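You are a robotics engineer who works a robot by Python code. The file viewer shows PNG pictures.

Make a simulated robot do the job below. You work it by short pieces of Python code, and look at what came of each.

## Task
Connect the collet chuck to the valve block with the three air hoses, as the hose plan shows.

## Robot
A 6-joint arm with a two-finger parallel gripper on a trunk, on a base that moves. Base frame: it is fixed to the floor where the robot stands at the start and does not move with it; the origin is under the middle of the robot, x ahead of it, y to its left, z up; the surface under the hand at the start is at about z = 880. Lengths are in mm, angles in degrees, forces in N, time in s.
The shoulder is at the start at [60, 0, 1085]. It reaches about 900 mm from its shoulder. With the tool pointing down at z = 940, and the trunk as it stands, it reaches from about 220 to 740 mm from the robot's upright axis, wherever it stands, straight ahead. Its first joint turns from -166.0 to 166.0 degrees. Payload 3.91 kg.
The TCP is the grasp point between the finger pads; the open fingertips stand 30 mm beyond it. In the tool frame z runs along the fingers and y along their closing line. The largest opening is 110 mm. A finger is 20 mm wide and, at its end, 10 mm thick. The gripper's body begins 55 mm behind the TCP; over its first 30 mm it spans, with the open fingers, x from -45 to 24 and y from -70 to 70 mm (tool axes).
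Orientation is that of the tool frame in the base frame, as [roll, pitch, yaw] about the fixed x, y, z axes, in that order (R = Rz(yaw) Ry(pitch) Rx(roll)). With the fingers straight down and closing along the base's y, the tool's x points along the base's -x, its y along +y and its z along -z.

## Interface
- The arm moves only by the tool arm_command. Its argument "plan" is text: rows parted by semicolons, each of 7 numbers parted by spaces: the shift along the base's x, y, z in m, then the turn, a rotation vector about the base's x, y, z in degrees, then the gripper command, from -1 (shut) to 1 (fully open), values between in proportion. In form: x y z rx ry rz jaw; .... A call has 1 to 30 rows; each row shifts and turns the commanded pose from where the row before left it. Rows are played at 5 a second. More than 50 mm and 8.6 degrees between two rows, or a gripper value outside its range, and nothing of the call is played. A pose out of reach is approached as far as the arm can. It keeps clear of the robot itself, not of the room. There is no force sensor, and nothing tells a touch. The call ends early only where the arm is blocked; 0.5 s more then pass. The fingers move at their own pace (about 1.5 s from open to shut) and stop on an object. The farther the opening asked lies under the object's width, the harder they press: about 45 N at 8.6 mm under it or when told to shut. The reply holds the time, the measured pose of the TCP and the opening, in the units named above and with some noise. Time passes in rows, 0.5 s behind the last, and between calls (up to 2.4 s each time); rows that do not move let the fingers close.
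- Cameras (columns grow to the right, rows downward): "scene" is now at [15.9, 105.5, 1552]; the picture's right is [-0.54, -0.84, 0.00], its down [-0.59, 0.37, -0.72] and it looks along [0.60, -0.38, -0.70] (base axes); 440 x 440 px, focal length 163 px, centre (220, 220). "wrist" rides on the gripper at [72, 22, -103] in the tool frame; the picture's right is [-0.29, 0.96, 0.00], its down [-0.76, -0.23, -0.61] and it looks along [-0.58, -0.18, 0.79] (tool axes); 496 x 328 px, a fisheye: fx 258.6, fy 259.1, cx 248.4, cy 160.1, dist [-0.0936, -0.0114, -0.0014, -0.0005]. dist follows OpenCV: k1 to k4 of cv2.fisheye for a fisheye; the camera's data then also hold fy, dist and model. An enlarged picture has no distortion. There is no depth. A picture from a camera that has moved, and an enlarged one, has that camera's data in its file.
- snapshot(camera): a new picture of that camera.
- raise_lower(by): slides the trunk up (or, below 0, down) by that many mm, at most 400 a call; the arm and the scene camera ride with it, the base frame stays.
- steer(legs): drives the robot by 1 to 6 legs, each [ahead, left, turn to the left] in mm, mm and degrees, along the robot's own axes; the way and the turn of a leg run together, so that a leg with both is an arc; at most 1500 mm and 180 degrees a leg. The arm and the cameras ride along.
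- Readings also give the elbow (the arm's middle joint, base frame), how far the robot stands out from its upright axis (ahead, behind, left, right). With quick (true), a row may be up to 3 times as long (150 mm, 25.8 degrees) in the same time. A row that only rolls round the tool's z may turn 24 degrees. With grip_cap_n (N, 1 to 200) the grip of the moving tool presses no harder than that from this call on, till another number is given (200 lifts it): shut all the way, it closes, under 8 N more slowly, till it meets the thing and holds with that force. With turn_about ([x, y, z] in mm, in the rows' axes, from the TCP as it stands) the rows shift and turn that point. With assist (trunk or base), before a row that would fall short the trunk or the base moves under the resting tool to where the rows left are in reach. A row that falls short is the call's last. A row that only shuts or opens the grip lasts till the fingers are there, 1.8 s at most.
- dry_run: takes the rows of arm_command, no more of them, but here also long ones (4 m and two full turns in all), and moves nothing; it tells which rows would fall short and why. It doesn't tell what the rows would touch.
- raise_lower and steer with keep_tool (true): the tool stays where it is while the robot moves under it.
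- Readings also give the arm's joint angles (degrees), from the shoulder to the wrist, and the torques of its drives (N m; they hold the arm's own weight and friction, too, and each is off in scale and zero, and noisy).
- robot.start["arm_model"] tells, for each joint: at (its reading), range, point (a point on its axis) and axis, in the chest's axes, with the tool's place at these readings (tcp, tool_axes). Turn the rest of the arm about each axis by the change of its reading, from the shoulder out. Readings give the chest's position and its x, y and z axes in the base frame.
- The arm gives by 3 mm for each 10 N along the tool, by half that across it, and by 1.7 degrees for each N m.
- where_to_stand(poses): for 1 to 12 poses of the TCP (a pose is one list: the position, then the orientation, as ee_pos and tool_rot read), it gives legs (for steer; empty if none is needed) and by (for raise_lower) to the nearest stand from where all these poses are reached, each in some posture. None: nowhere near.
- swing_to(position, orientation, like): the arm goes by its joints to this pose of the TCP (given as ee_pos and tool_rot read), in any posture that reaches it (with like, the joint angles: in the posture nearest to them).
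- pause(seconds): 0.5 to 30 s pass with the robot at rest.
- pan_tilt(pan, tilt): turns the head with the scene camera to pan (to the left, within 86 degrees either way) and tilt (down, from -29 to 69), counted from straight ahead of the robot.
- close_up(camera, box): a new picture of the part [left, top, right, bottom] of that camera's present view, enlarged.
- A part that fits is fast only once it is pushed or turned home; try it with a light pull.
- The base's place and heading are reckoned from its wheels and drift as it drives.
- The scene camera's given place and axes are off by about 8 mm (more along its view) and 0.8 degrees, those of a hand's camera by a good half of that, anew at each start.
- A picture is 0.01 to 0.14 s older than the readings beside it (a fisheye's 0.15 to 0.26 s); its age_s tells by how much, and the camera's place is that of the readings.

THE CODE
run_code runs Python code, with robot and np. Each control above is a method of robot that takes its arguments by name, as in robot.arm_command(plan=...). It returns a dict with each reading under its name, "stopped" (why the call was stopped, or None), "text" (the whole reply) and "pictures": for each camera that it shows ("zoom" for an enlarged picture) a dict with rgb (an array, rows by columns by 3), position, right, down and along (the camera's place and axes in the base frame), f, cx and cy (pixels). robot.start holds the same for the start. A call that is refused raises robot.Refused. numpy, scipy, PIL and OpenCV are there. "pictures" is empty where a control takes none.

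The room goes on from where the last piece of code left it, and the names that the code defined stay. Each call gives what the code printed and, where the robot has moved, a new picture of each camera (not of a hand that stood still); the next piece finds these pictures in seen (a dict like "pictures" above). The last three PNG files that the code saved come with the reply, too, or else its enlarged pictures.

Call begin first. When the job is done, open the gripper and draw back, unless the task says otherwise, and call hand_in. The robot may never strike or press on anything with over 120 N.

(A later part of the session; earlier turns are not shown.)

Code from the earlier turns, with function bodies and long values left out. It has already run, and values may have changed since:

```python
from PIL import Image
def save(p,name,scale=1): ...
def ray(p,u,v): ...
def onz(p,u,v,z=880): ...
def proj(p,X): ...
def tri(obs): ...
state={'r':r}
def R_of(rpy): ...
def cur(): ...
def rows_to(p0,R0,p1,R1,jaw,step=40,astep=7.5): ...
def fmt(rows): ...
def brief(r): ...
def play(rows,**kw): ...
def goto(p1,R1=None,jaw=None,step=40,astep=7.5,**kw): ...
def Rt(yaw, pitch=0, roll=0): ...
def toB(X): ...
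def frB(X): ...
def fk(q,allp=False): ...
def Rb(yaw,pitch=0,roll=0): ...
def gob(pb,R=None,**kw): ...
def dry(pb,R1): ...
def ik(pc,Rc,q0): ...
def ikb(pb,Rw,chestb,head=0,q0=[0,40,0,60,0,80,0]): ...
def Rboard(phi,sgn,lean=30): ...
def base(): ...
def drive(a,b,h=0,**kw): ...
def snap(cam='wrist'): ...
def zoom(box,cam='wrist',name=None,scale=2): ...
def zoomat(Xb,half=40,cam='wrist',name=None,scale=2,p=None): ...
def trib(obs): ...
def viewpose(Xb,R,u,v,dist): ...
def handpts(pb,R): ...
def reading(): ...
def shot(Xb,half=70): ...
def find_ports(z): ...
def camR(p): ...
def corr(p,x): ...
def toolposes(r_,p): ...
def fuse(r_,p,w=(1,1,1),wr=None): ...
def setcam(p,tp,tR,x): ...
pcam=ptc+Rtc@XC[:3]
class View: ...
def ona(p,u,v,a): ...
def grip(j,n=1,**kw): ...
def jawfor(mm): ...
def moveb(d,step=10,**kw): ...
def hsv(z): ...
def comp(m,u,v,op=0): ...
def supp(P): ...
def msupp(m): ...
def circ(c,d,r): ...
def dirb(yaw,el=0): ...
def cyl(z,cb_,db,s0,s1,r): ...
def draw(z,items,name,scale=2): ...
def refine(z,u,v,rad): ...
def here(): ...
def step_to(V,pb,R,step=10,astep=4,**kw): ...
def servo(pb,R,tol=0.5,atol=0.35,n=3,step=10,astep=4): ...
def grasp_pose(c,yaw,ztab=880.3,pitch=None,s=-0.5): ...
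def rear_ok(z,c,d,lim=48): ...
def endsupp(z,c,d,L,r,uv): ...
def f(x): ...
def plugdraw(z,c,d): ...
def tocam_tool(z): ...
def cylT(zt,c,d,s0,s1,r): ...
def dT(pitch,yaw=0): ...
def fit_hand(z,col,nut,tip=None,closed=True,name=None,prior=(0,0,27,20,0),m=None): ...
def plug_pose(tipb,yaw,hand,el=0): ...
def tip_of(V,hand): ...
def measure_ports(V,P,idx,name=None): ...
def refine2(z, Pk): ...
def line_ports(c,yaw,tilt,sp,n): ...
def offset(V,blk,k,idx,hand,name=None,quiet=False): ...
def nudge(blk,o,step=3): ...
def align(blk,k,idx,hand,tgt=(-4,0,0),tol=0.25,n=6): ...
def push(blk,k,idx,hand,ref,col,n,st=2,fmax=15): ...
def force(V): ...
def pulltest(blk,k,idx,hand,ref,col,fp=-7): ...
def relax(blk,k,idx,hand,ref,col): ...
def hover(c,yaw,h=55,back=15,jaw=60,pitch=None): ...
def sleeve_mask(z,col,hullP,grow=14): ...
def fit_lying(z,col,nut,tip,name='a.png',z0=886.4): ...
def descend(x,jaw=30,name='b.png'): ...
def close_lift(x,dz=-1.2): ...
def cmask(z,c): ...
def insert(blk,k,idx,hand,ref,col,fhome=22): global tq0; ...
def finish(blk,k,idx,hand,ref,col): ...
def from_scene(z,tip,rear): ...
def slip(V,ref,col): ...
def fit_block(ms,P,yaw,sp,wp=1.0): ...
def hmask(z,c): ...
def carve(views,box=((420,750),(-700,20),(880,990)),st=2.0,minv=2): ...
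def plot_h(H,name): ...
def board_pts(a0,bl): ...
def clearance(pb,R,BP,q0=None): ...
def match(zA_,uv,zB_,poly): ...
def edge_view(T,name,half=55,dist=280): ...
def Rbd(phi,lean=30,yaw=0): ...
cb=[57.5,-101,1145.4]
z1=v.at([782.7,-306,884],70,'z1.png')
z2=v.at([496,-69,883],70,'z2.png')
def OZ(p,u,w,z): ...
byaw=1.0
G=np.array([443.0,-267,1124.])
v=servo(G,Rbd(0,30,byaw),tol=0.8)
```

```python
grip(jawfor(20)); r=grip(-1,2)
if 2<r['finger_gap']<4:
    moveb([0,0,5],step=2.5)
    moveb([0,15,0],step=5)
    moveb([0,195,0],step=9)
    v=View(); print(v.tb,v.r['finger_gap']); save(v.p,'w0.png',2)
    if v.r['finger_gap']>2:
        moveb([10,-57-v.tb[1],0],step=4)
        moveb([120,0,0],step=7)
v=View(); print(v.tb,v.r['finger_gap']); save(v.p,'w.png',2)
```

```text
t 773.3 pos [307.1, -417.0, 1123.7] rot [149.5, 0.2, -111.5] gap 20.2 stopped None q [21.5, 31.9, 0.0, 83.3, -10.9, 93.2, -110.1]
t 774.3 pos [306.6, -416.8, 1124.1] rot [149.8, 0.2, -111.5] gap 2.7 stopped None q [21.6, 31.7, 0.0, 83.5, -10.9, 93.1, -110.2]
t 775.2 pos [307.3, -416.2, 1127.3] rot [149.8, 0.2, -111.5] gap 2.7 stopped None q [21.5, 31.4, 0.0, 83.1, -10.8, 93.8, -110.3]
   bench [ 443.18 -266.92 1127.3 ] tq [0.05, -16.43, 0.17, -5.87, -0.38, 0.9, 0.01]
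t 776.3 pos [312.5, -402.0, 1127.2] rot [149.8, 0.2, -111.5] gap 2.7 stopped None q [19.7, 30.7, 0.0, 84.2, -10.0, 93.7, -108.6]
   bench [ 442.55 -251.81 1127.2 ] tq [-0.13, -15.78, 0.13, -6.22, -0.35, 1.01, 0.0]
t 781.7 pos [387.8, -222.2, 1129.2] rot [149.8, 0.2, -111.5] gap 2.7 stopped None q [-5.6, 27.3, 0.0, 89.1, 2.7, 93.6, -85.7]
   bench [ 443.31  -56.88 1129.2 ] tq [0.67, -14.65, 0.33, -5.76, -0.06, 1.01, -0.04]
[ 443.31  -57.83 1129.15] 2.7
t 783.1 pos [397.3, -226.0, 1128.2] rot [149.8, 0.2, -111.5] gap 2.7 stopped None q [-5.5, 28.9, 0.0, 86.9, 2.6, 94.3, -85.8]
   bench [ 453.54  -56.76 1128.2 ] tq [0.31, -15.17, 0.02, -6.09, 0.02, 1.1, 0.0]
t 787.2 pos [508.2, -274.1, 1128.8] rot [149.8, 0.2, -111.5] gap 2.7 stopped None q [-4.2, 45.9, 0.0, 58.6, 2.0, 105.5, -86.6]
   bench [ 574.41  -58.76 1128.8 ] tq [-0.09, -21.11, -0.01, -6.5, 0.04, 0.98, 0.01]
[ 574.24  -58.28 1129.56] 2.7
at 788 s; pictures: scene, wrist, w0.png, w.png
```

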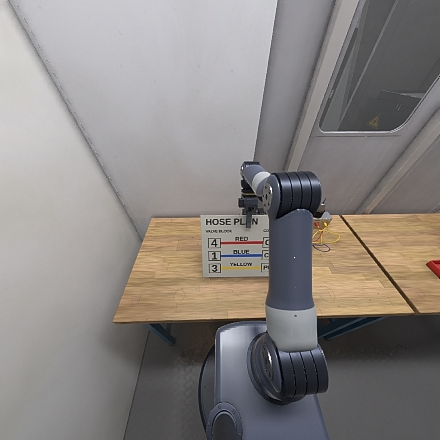

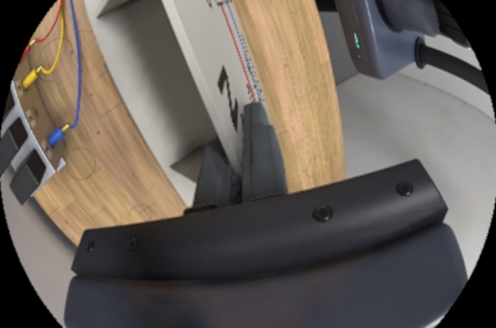

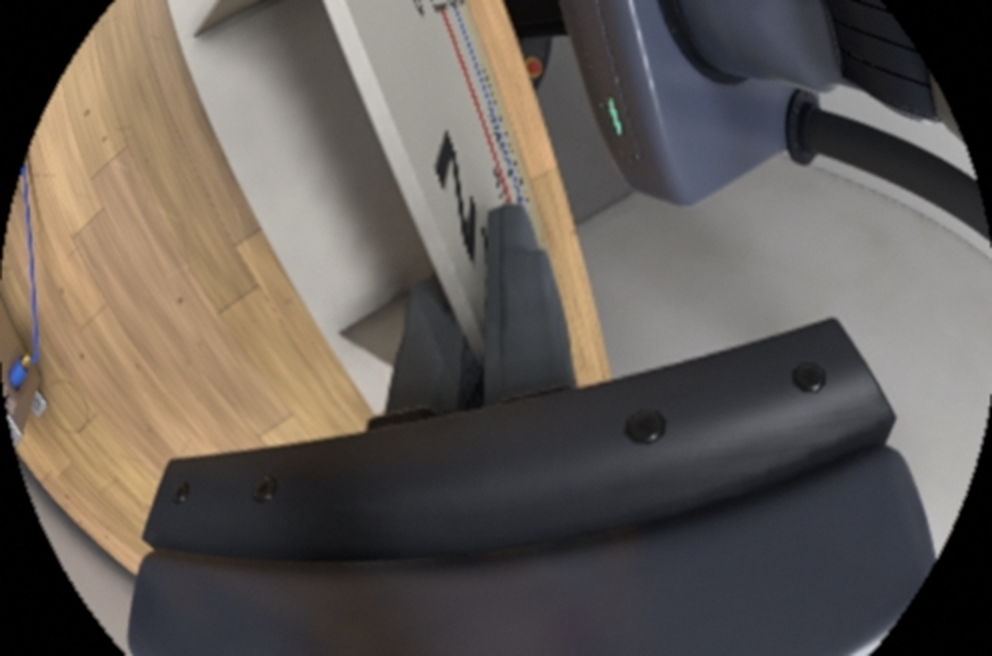

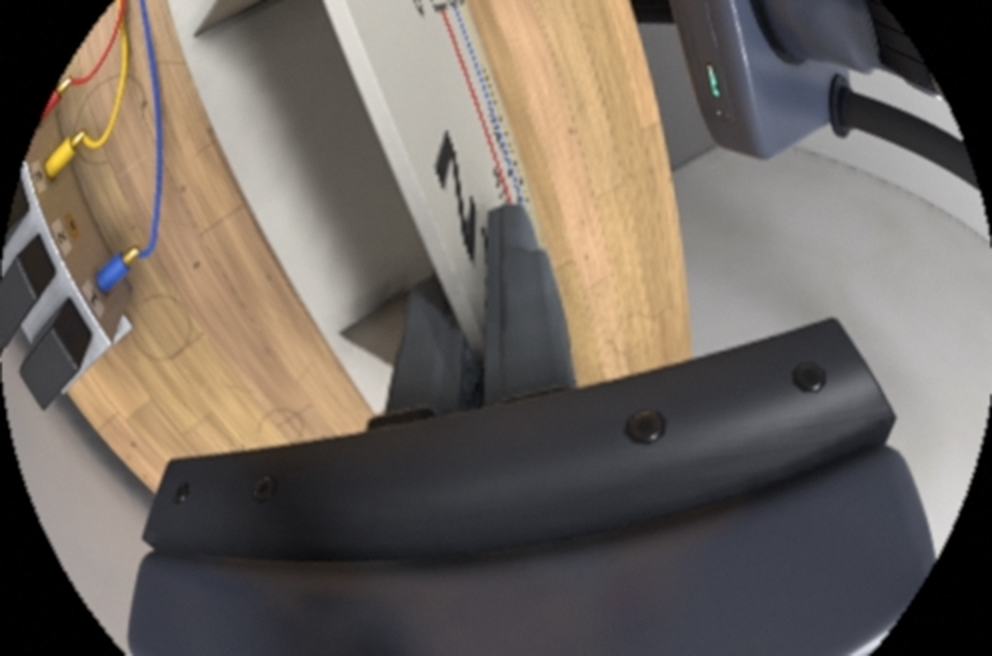

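```python
moveb([0,1,-4],step=2)
moveb([30,0,0],step=3)
v=View(); print(v.tb,v.r['finger_gap']); save(v.p,'w.png',2)
z1=v.zoom([0,0,170,170],'z1.png')
```

```text
t 788.7 pos [509.9, -271.8, 1124.9] rot [149.8, 0.2, -111.5] gap 2.7 stopped None q [-4.3, 46.3, 0.0, 58.8, 2.1, 105.0, -86.4]
   bench [ 575.1   -55.98 1124.9 ] tq [0.51, -19.87, -0.15, -6.85, -0.05, 0.97, -0.05]
t 791.3 pos [537.5, -283.0, 1124.7] rot [149.8, 0.2, -111.6] gap 2.7 stopped None q [-4.1, 51.1, 0.0, 50.2, 2.0, 108.8, -86.5]
   bench [ 604.88  -55.77 1124.7 ] tq [-0.05, -21.71, 0.06, -7.16, -0.02, 1.15, -0.04]
[ 604.31  -56.3  1124.44] 2.7
at 792 s; pictures: scene, wrist, w.png, z1.png
```

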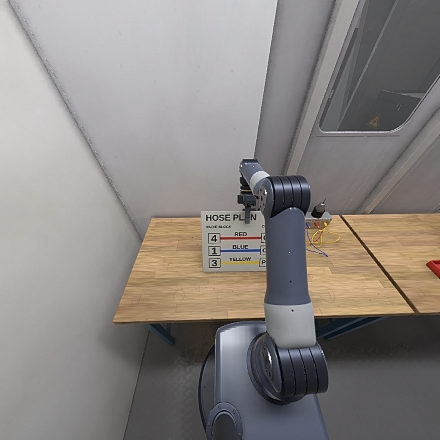

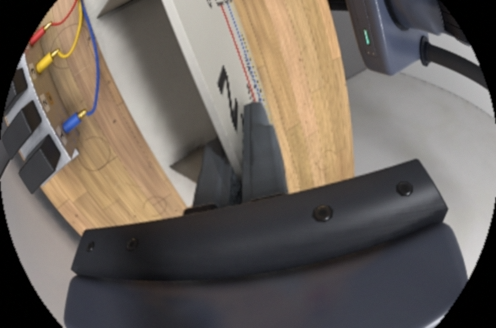

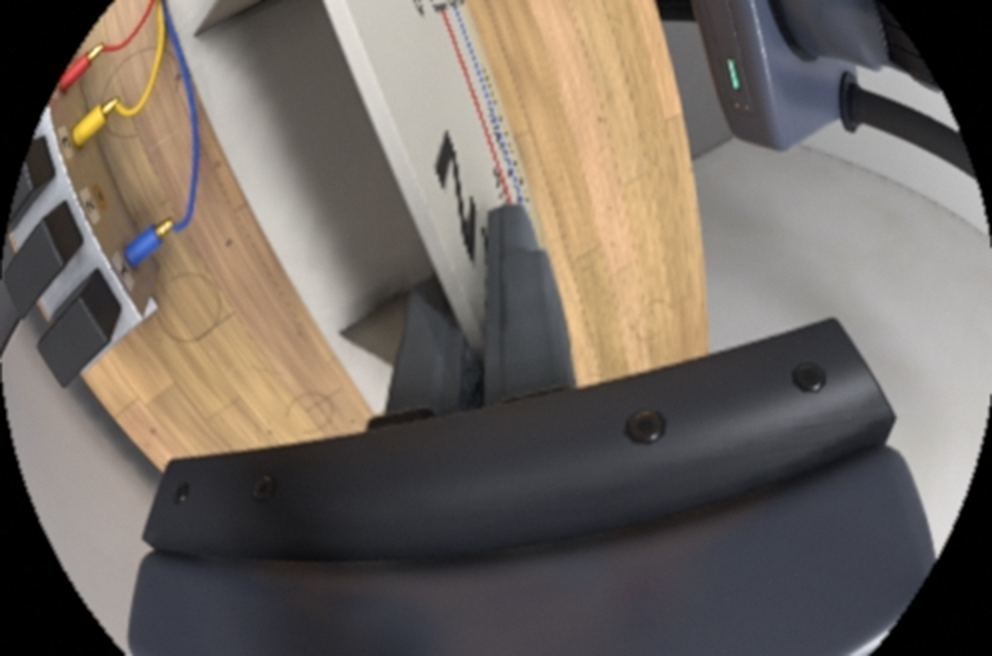

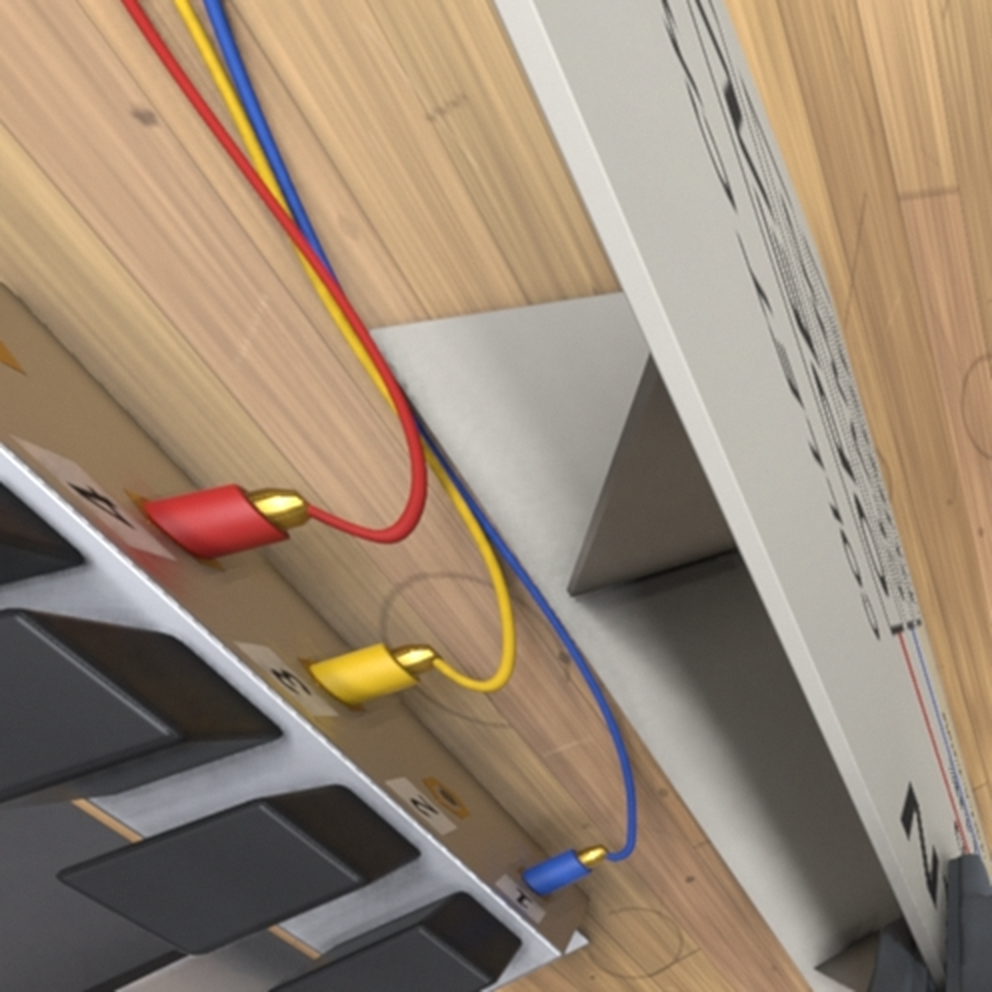

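```python
moveb([12,0,0],step=2)
v=View(); print(v.tb,v.r['finger_gap']); z0=v.zoom([0,0,170,170],'z0.png')
moveb([629.5-v.tb[0],0,0],step=2)
v=View(); print(v.tb,v.r['finger_gap']); z1=v.zoom([0,0,170,170],'z1.png')
```

```text
t 793.6 pos [547.4, -288.0, 1124.6] rot [149.7, 0.2, -111.4] gap 2.7 stopped None q [-4.0, 53.2, 0.0, 46.3, 2.0, 110.6, -86.6]
   bench [ 615.94  -56.6  1124.6 ] tq [0.46, -22.98, 0.01, -6.9, 0.06, 0.94, -0.05]
[ 615.82  -56.64 1124.18] 2.7
t 796.0 pos [560.7, -292.8, 1124.8] rot [149.8, 0.2, -111.6] gap 2.7 stopped None q [-3.9, 55.7, 0.0, 41.6, 2.0, 112.7, -86.6]
   bench [ 630.07  -55.94 1124.8 ] tq [0.06, -23.87, -0.03, -6.88, 0.01, 0.97, 0.0]
[ 629.92  -56.09 1124.77] 2.7
at 796 s; pictures: scene, wrist, z0.png, z1.png
```

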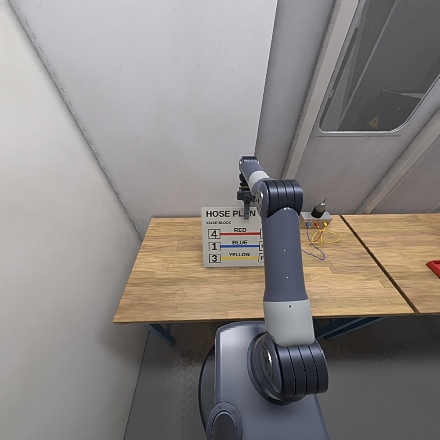

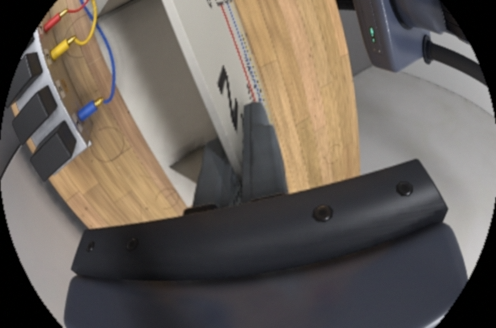

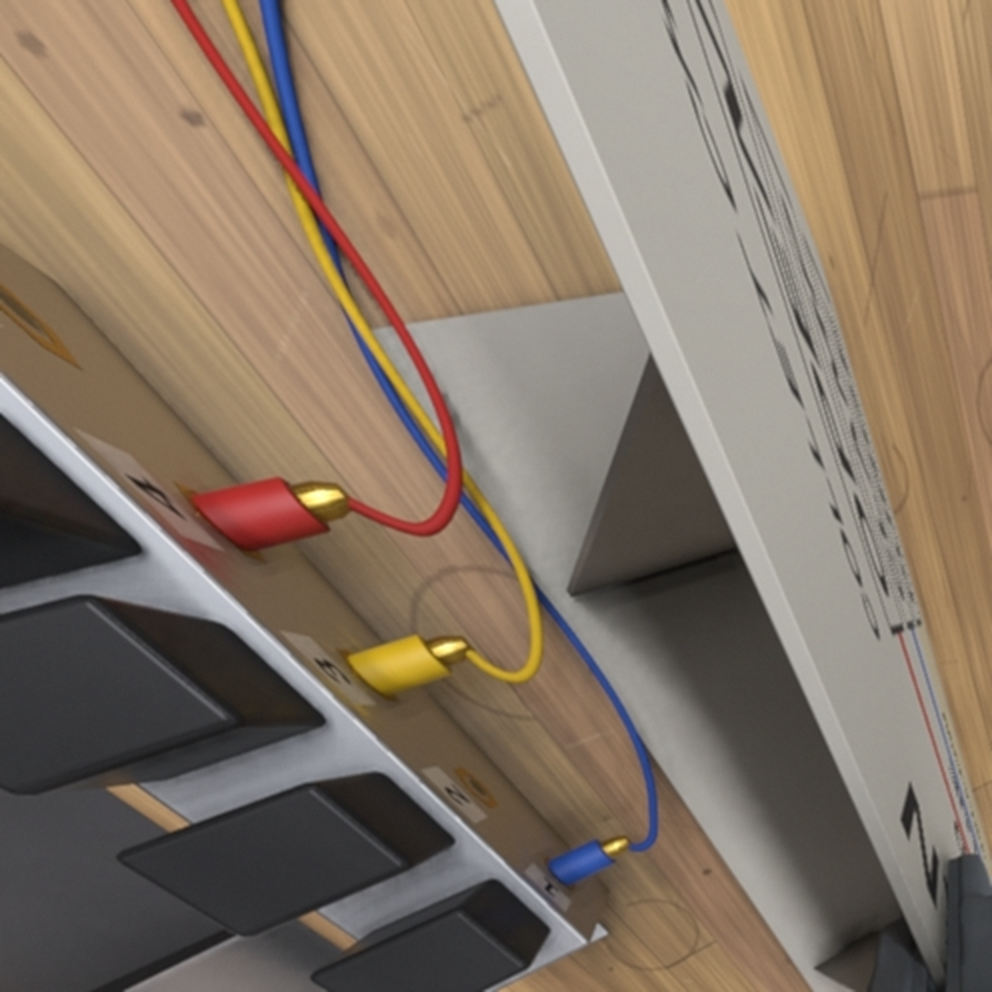

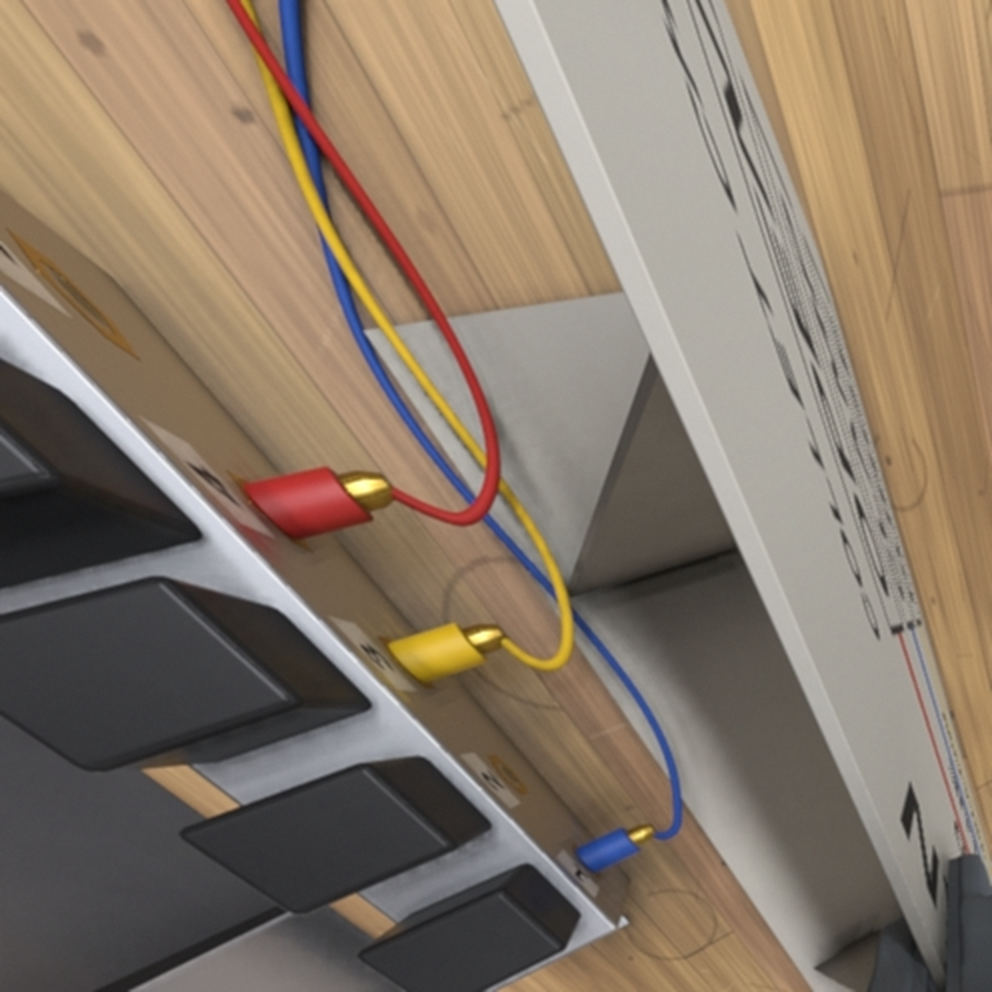

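```python
print('corner',OZ(z1,364,330,883),'side',OZ(z1,620,293,883),'rear',OZ(z1,810,990,883))
print('port5',OZ(z1,74,296,930),'port2',OZ(z1,507,776,930))
print('rear',[OZ(v.p,u*2,w*2,883) for u,w in [(150,147),(183,205)]])
```

```text
corner [ 686.9 -270.   883. ] side [ 590.2 -271.6  883. ] rear [682.3  82.7 883. ]
port5 [ 742.7 -260.9  930. ] port2 [ 739.3 -125.1  930. ]
rear [array([680.8,  21.7, 883. ]), array([683.8, 140.4, 883. ])]
at 796 s; pictures: none, as the robot has not moved
```

```python
moveb([6,1,0],step=1.5)
moveb([0,0,-1.2],step=1.2)
v=View(); print(v.tb,v.r['finger_gap']); z0=v.zoom([0,0,170,170],'z0.png')
grip(jawfor(12)); grip(jawfor(30)); grip(1)
v=View(); print(v.tb,v.r['finger_gap']); save(v.p,'w.png',2)
Gend=v.tb.copy()
q=list(v.r['joint angles'])
for P,l in ((Gend+[5,0,15],26),(Gend+[10,0,45],18),(Gend+[5,0,110],6),(Gend+[-20,0,160],0)):
    print(P,l,ikb(P,Rbd(0,l,byaw),cb,q0=q))
```

```text
t 797.7 pos [564.8, -294.7, 1124.3] rot [149.7, 0.1, -111.6] gap 2.7 stopped None q [-3.9, 57.0, 0.0, 39.3, 2.0, 113.8, -86.5]
   bench [ 634.58  -56.13 1124.3 ] tq [-0.12, -23.49, -0.26, -7.23, 0.08, 1.07, 0.04]
t 798.2 pos [565.1, -293.7, 1123.2] rot [149.9, 0.2, -111.5] gap 2.7 stopped None q [-3.9, 57.0, 0.0, 39.4, 2.0, 113.6, -86.5]
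   bench [ 634.48  -55.09 1123.2 ] tq [0.12, -23.17, -0.05, -6.99, 0.06, 0.91, -0.03]
[ 635.77  -55.57 1123.68] 2.7
t 799.3 pos [566.2, -293.8, 1123.8] rot [149.9, 0.2, -111.5] gap 11.9 stopped None q [-4.0, 56.9, 0.0, 39.6, 2.0, 113.5, -86.5]
t 799.8 pos [566.1, -294.3, 1124.0] rot [149.8, 0.1, -111.5] gap 29.7 stopped None q [-3.9, 57.0, 0.0, 39.5, 1.9, 113.6, -86.5]
t 801.2 pos [566.0, -293.5, 1124.2] rot [149.5, -0.1, -111.4] gap 110.0 stopped None q [-4.0, 57.3, 0.0, 39.0, 1.9, 114.0, -86.4]
[ 635.82  -55.18 1123.57] 110.0
[ 640.82  -55.18 1138.57] 26 (array([ -4.45,  55.37,   0.  ,  38.8 ,   1.62, 111.8 , -86.29]), np.float64(1.2083048028814124e-13))
[ 645.82  -55.18 1168.57] 18 (array([ -4.57,  49.86,   0.  ,  41.8 ,   1.13, 106.32, -86.28]), np.float64(1.9716181688353208e-13))
[ 640.82  -55.18 1233.57] 6 (array([ -4.89,  39.78,   0.  ,  46.33,   0.4 ,  99.89, -86.06]), np.float64(1.3770838169475028e-12))
[ 615.82  -55.18 1283.57] 0 (array([ -5.3 ,  31.37,   0.  ,  50.71,  -0.02,  97.93, -85.7 ]), np.float64(1.8554539888749715e-13))
at 802 s; pictures: scene, wrist, z0.png, w.png
```

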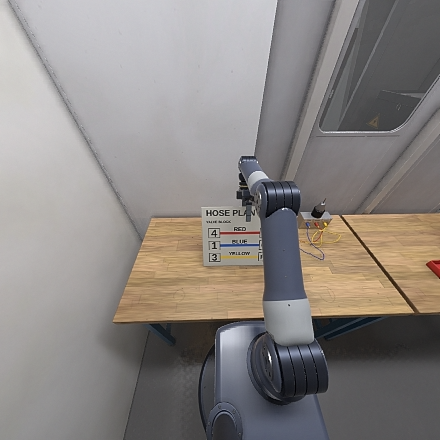

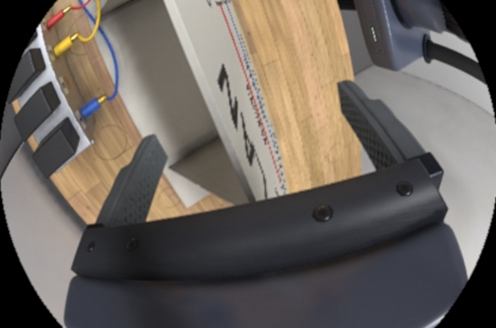

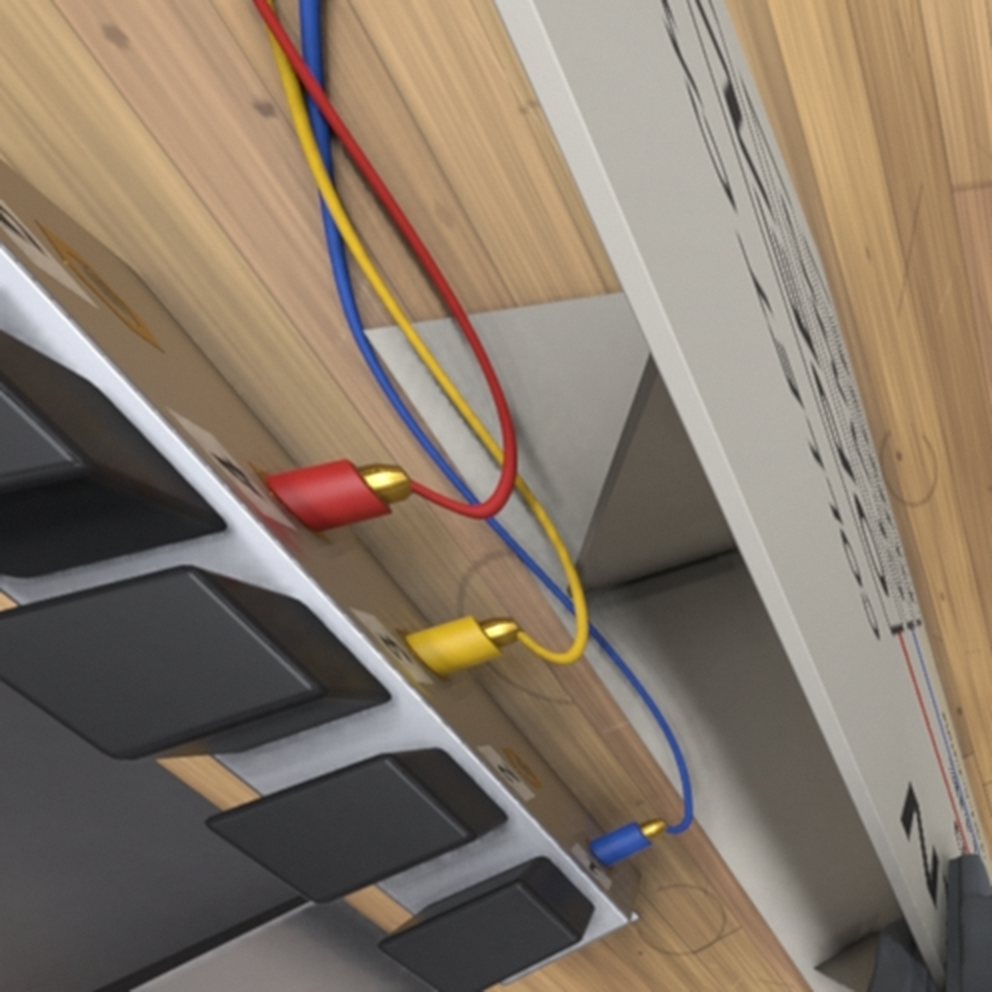

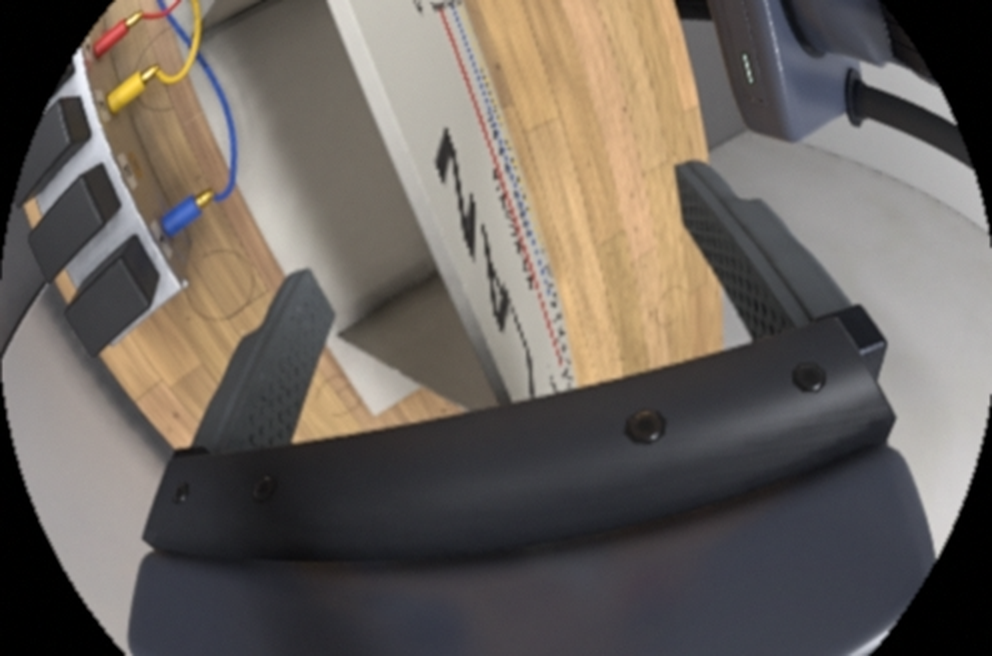

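```python
gob(Gend+[5,0,15],Rbd(0,26,byaw),step=8,astep=3)
gob(Gend+[10,0,45],Rbd(0,18,byaw),step=10,astep=3)
gob(Gend+[5,0,110],Rbd(0,6,byaw))
for P in ([700,-230,1225],[690,-260,1225]):
    print(ikb(P,Rbd(0,0,byaw),cb,q0=list(state['r']['joint angles'])), toB(frB(P)+Rbd(0,0,byaw).apply(pcam)))
gob([690,-225,1228],Rbd(0,0,byaw))
v=View(); save(v.p,'w.png',2)
print(toB(v.p['position']))
for k,n in ((0,'1'),(2,'3'),(3,'4')):
    print(proj(v.p,frB([738+1.1*k,-80-45*k,930])))
```

```text
t 802.6 pos [570.5, -297.0, 1137.0] rot [154.1, 0.3, -111.5] gap 110.0 stopped None q [-3.9, 54.5, 0.0, 40.4, 1.7, 110.8, -86.6]
   bench [ 640.73  -56.07 1137.  ]
t 803.8 pos [575.8, -297.7, 1169.0] rot [162.1, 0.0, -111.5] gap 110.0 stopped None q [-4.2, 48.9, 0.0, 43.2, 1.1, 105.6, -86.5]
   bench [ 645.89  -54.69 1169.  ]
t 804.7 pos [570.5, -294.3, 1233.7] rot [174.0, -0.5, -111.5] gap 110.0 stopped None q [-4.6, 39.0, 0.0, 47.5, 0.2, 99.5, -86.0]
   bench [ 639.7   -53.58 1233.7 ]
(array([  12.44,   50.26,    0.  ,   29.76,   -0.02,   99.99, -103.44]), np.float64(1.6934317337192395e-13)) [ 678.95 -297.23 1323.88]
(array([  15.47,   49.66,    0.  ,   30.82,   -0.02,   99.53, -106.48]), np.float64(1.289681640464362e-13)) [ 668.95 -327.23 1323.88]
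t 806.8 pos [553.8, -473.3, 1227.4] rot [179.9, 0.5, -111.3] gap 110.0 stopped None q [12.8, 47.8, 0.0, 33.5, 0.5, 98.8, -103.6]
   bench [ 692.77 -225.34 1227.4 ]
[ 672.37 -294.12 1326.09]
[[245.07 122.16]]
[[227.98  76.77]]
[[218.65  52.39]]
at 807 s; pictures: scene, wrist, w.png
```

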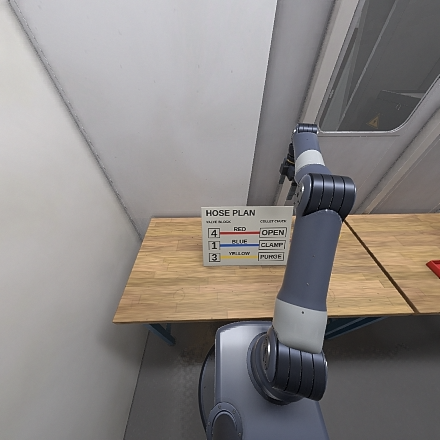

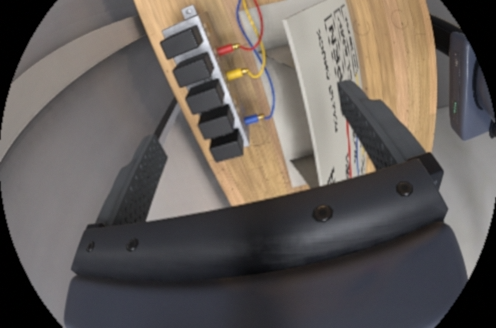

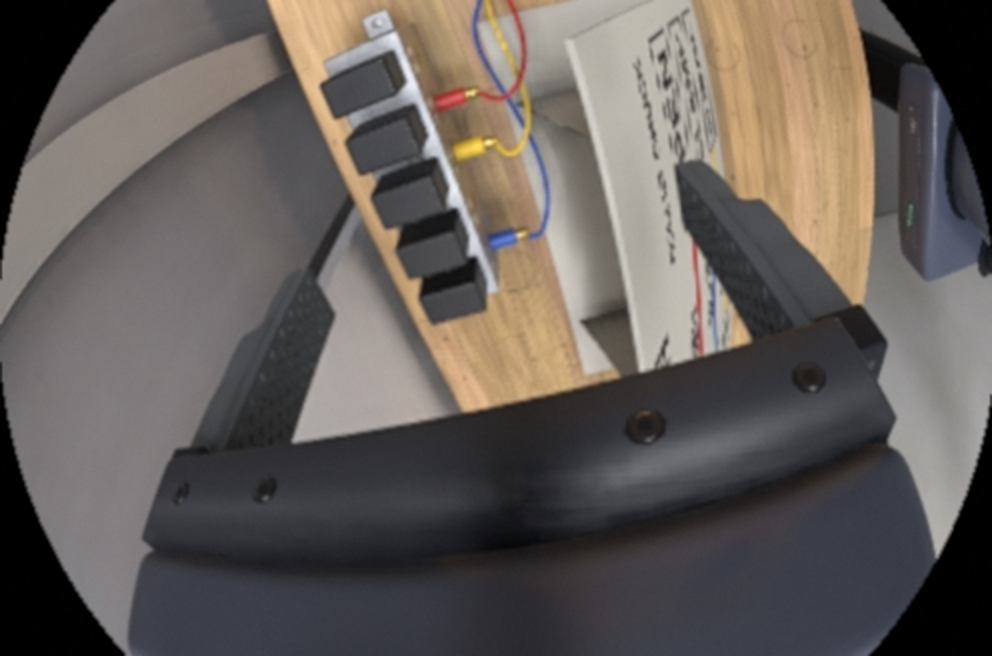

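```python
P=[742,-215,1205]
print(ikb(P,Rbd(0,0,byaw),cb,q0=list(state['r']['joint angles'])))
gob([735,-215,1215],Rbd(0,0,byaw))
v=View(); print(toB(v.p['position']))
tiles=[]
for k in (0,2,3):
    u,w=proj(v.p,frB([725+1.1*k,-80-45*k,930]))[0]
    z=v.zoom([int(u-30),int(w-30),int(u+30),int(w+30)],'tmp.png'); tiles.append(z['rgb'])
z=v.zoom([190,0,350,160],'z1.png')
Image.fromarray(np.concatenate(tiles,1)).save('t.png')
```

```text
(array([  10.3 ,   60.85,    0.  ,   13.64,   -0.02,  105.52, -101.31]), np.float64(2.6414252404248923e-13))
t 808.2 pos [597.7, -480.7, 1217.3] rot [179.8, -0.1, -111.4] gap 110.0 stopped None q [10.9, 58.4, 0.0, 16.1, -0.1, 105.6, -101.8]
   bench [ 736.16 -215.38 1217.3 ]
[ 715.45 -283.18 1315.53]
at 809 s; pictures: scene, wrist, tmp.png, z1.png, t.png
```

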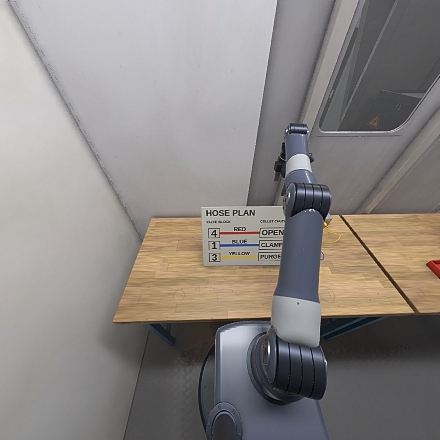

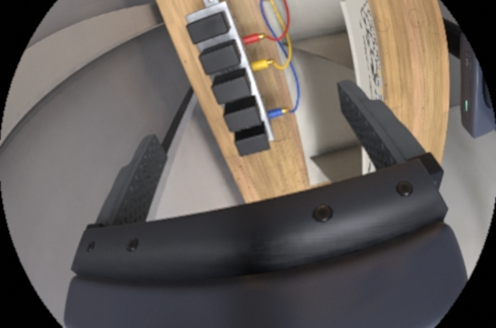

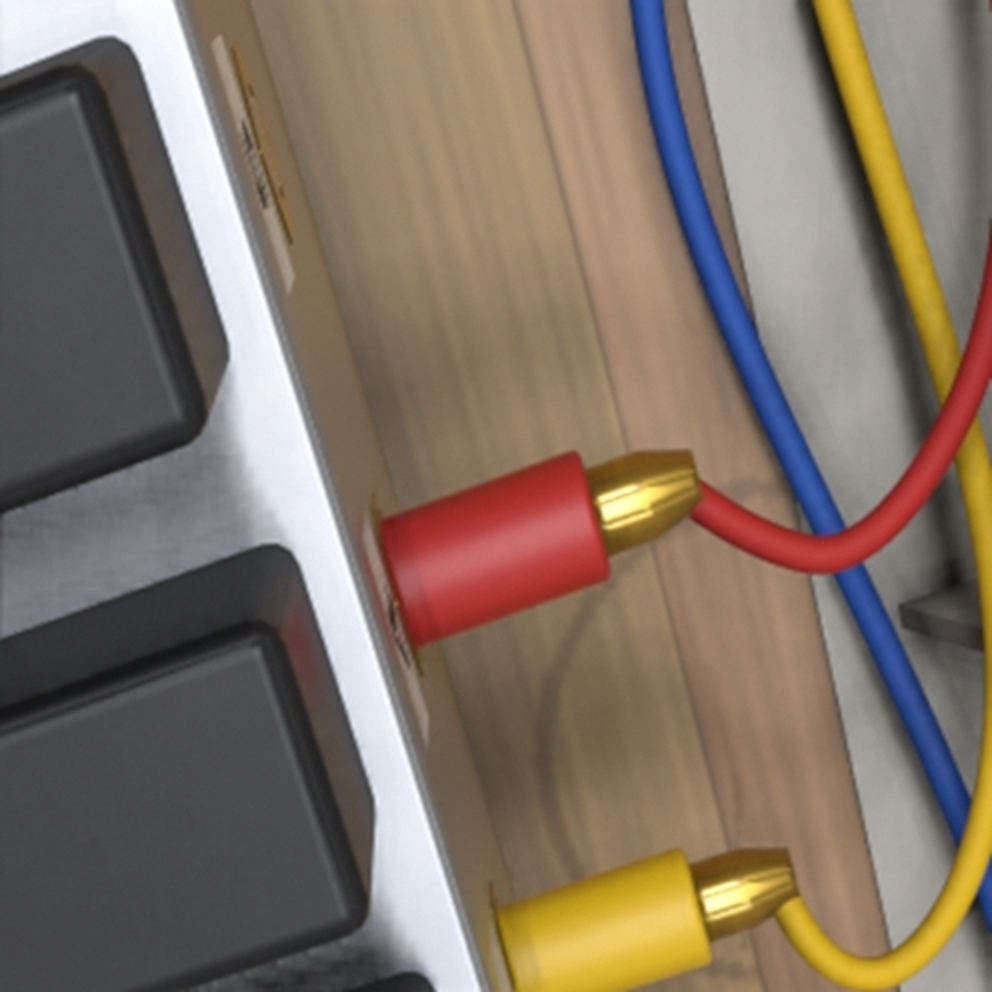

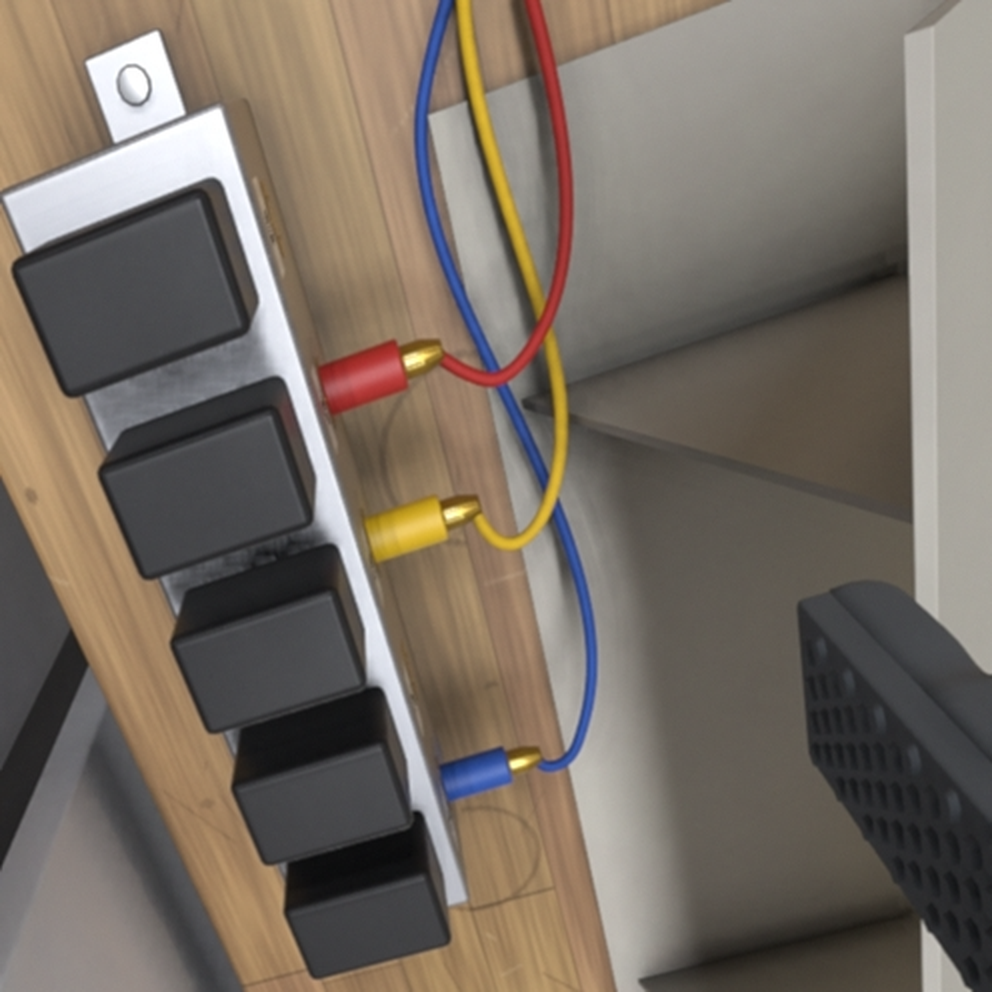

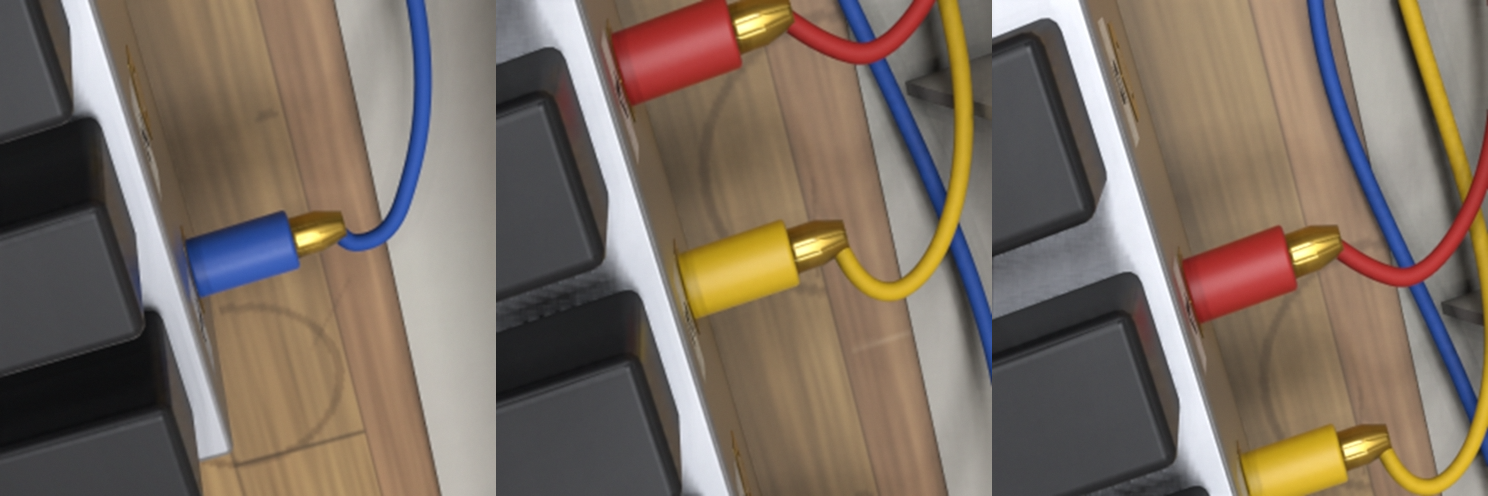

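```python
c=OZ(z,429,116,883); s_=OZ(z,133,84,885); print('corner',c,'screw',s_,'rel',c-s_,'orig rel [-57.3 34.5]')
gob([660,-300,1260],Rbd(0,0,byaw))
P=[690,-520,1190]
print(ikb(P,Rbd(0,0,byaw),cb,q0=list(state['r']['joint angles'])))
P=[640,-520,1190]
print(ikb(P,Rbd(0,0,byaw),cb,q0=list(state['r']['joint angles'])))
gob([600,-520,1230],Rbd(0,0,byaw))
v=View(); print(toB(v.p['position'])); save(v.p,'w.png',2)
u,w=proj(v.p,frB([730,-500,930]))[0]; print(u,w)
z=v.zoom([int(max(0,u-55)),int(max(0,w-55)),int(max(0,u-55))+110,int(max(0,w-55))+110],'z1.png')
```

```text
corner [ 693.2 -268.9  883. ] screw [ 773.4 -299.8  885. ] rel [-80.2  30.9  -2. ] orig rel [-57.3 34.5]
t 809.9 pos [493.0, -530.4, 1259.7] rot [-180.0, 0.0, -111.7] gap 110.0 stopped None q [20.9, 45.7, 0.0, 31.8, 0.2, 102.5, -111.2]
   bench [ 658.45 -301.36 1259.7 ]
(array([  36.16,   69.08,    0.  ,    2.  ,   -0.02,  101.23, -127.17]), np.float64(37.921182819608056))
(array([  38.69,   68.38,    0.  ,    2.  ,   -0.02,  107.33, -129.69]), np.float64(11.42481535351793))
t 811.8 pos [354.7, -712.4, 1228.4] rot [-179.8, 0.0, -111.5] gap 110.0 stopped None q [41.6, 64.8, 0.0, 1.5, 0.3, 113.4, -132.2]
   bench [ 600.32 -522.43 1228.4 ]
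[ 578.55 -588.45 1328.32]
176.2712029864287 74.32940665187168
at 812 s; pictures: scene, wrist, w.png, z1.png
```

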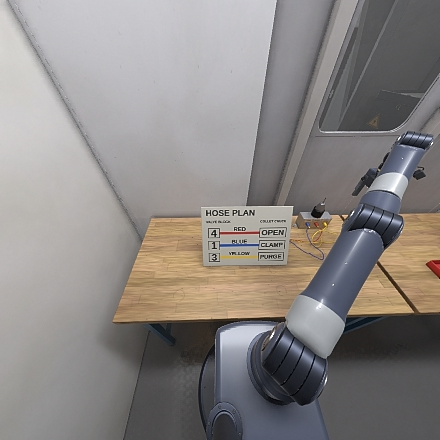

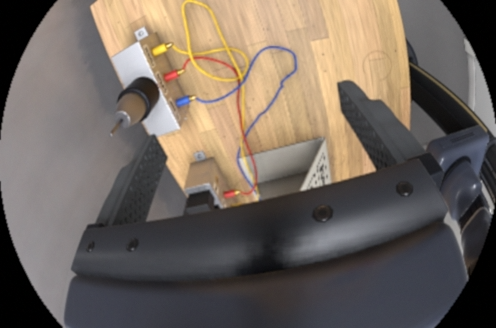

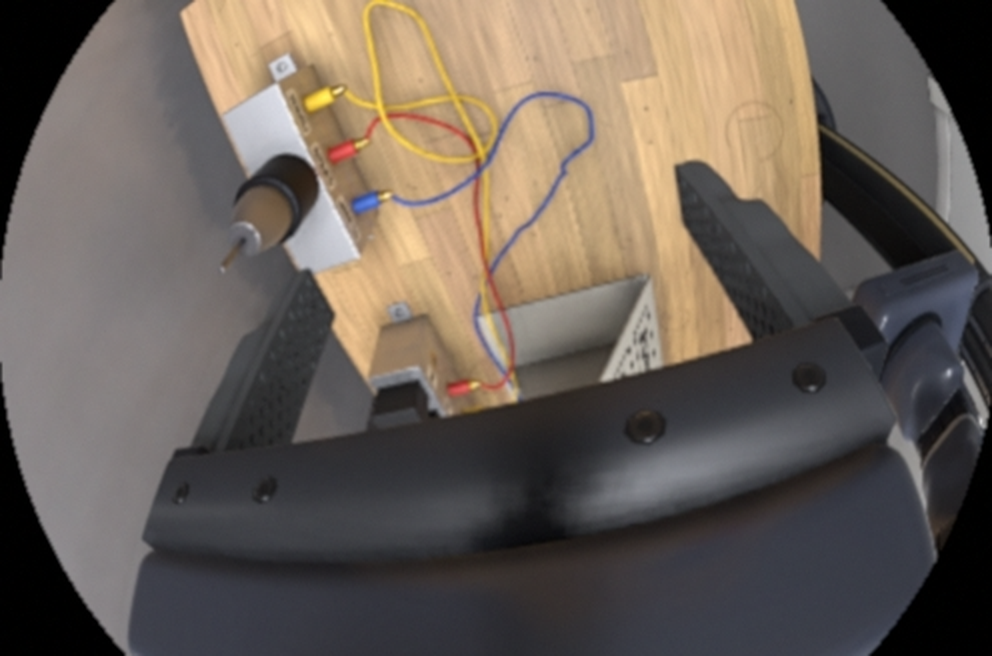

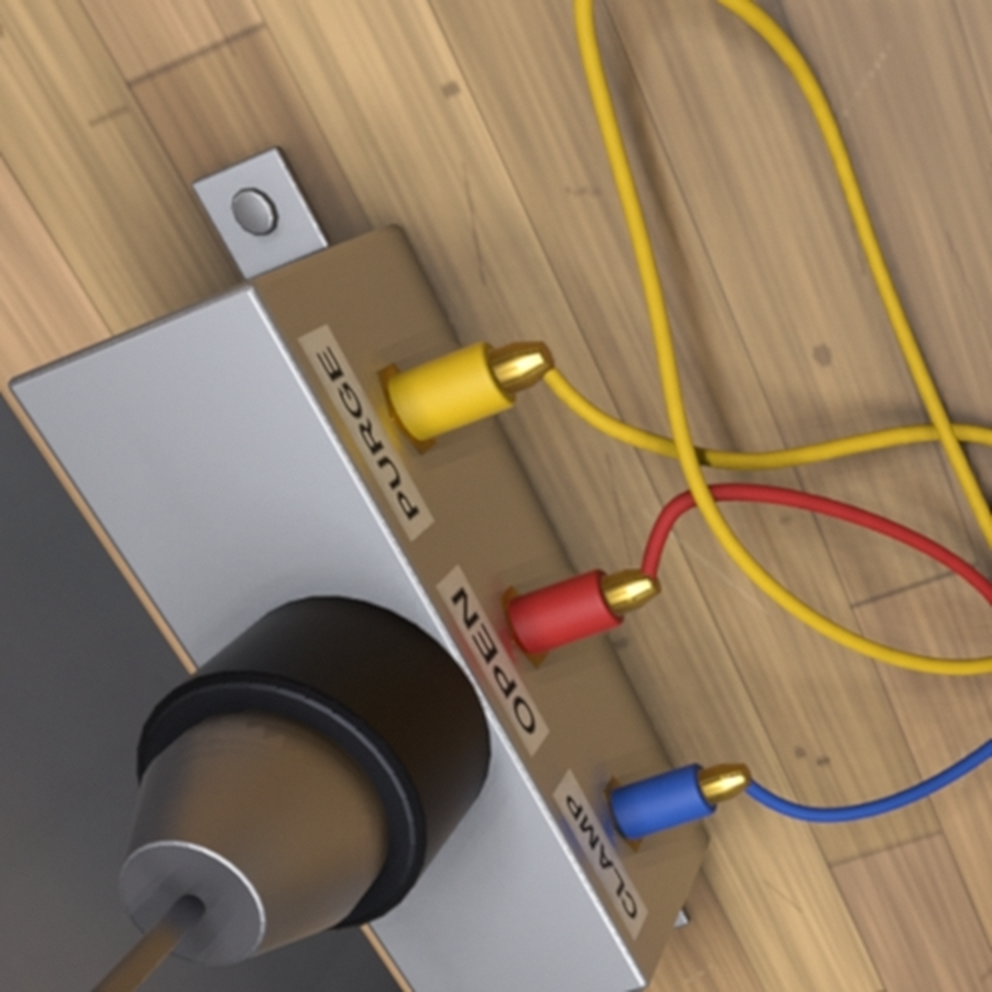

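```python
gob([540,-380,1280],Rbd(0,0,byaw))
gob([540,-370,1280],Rb(0,0),astep=8)
gob([560,-360,1275],Rb(-90,0),astep=8)
P=[700,-340,1190]
print(ikb(P,Rb(-90,0),cb,q0=list(state['r']['joint angles'])), toB(frB(P)+Rb(-90,0).apply(pcam)))
P=[695,-340,1215]
print(ikb(P,Rb(-90,0),cb,q0=list(state['r']['joint angles'])))
gob(P,Rb(-90,0))
v=View(); print(toB(v.p['position']))
tiles=[]
for k in range(3):
    u,w=proj(v.p,frB([735+1.2*k,-449-52*k,930]))[0]
    z=v.zoom([int(u-28),int(w-28),int(u+28),int(w+28)],'tmp.png'); tiles.append(z['rgb'])
Image.fromarray(np.concatenate(tiles,1)).save('t.png')
```

```text
t 813.8 pos [353.8, -555.2, 1279.7] rot [180.0, -0.2, -111.5] gap 110.0 stopped None q [33.6, 31.6, 0.0, 50.9, -0.2, 97.5, -124.3]
   bench [ 539.33 -377.54 1279.7 ]
t 816.6 pos [356.6, -548.2, 1280.3] rot [179.8, 0.2, 157.5] gap 110.0 stopped None q [32.9, 30.9, 0.0, 52.0, 0.2, 97.0, -32.7]
   bench [ 539.24 -370.01 1280.3 ]
t 819.4 pos [379.9, -545.8, 1274.1] rot [-179.8, -0.1, 67.4] gap 110.0 stopped None q [30.7, 33.1, 0.0, 49.3, 0.0, 97.7, 59.6]
   bench [ 559.85 -358.87 1274.1 ]
(array([ 22.25,  58.34,   0.  ,  20.97,  -0.02, 100.7 ,  67.74]), np.float64(4.098506962289501e-12)) [ 722.22 -273.14 1288.88]
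(array([ 22.42,  57.92,   0.  ,  17.47,  -0.02, 104.62,  67.57]), np.float64(8.43802655882348e-11))
t 820.6 pos [511.5, -582.6, 1216.8] rot [-179.7, -0.1, 67.5] gap 110.0 stopped None q [23.1, 57.4, 0.0, 18.0, 0.0, 104.7, 67.1]
   bench [ 695.52 -342.51 1216.8 ]
[ 718.4  -275.86 1315.23]
at 821 s; pictures: scene, wrist, tmp.png, t.png
```

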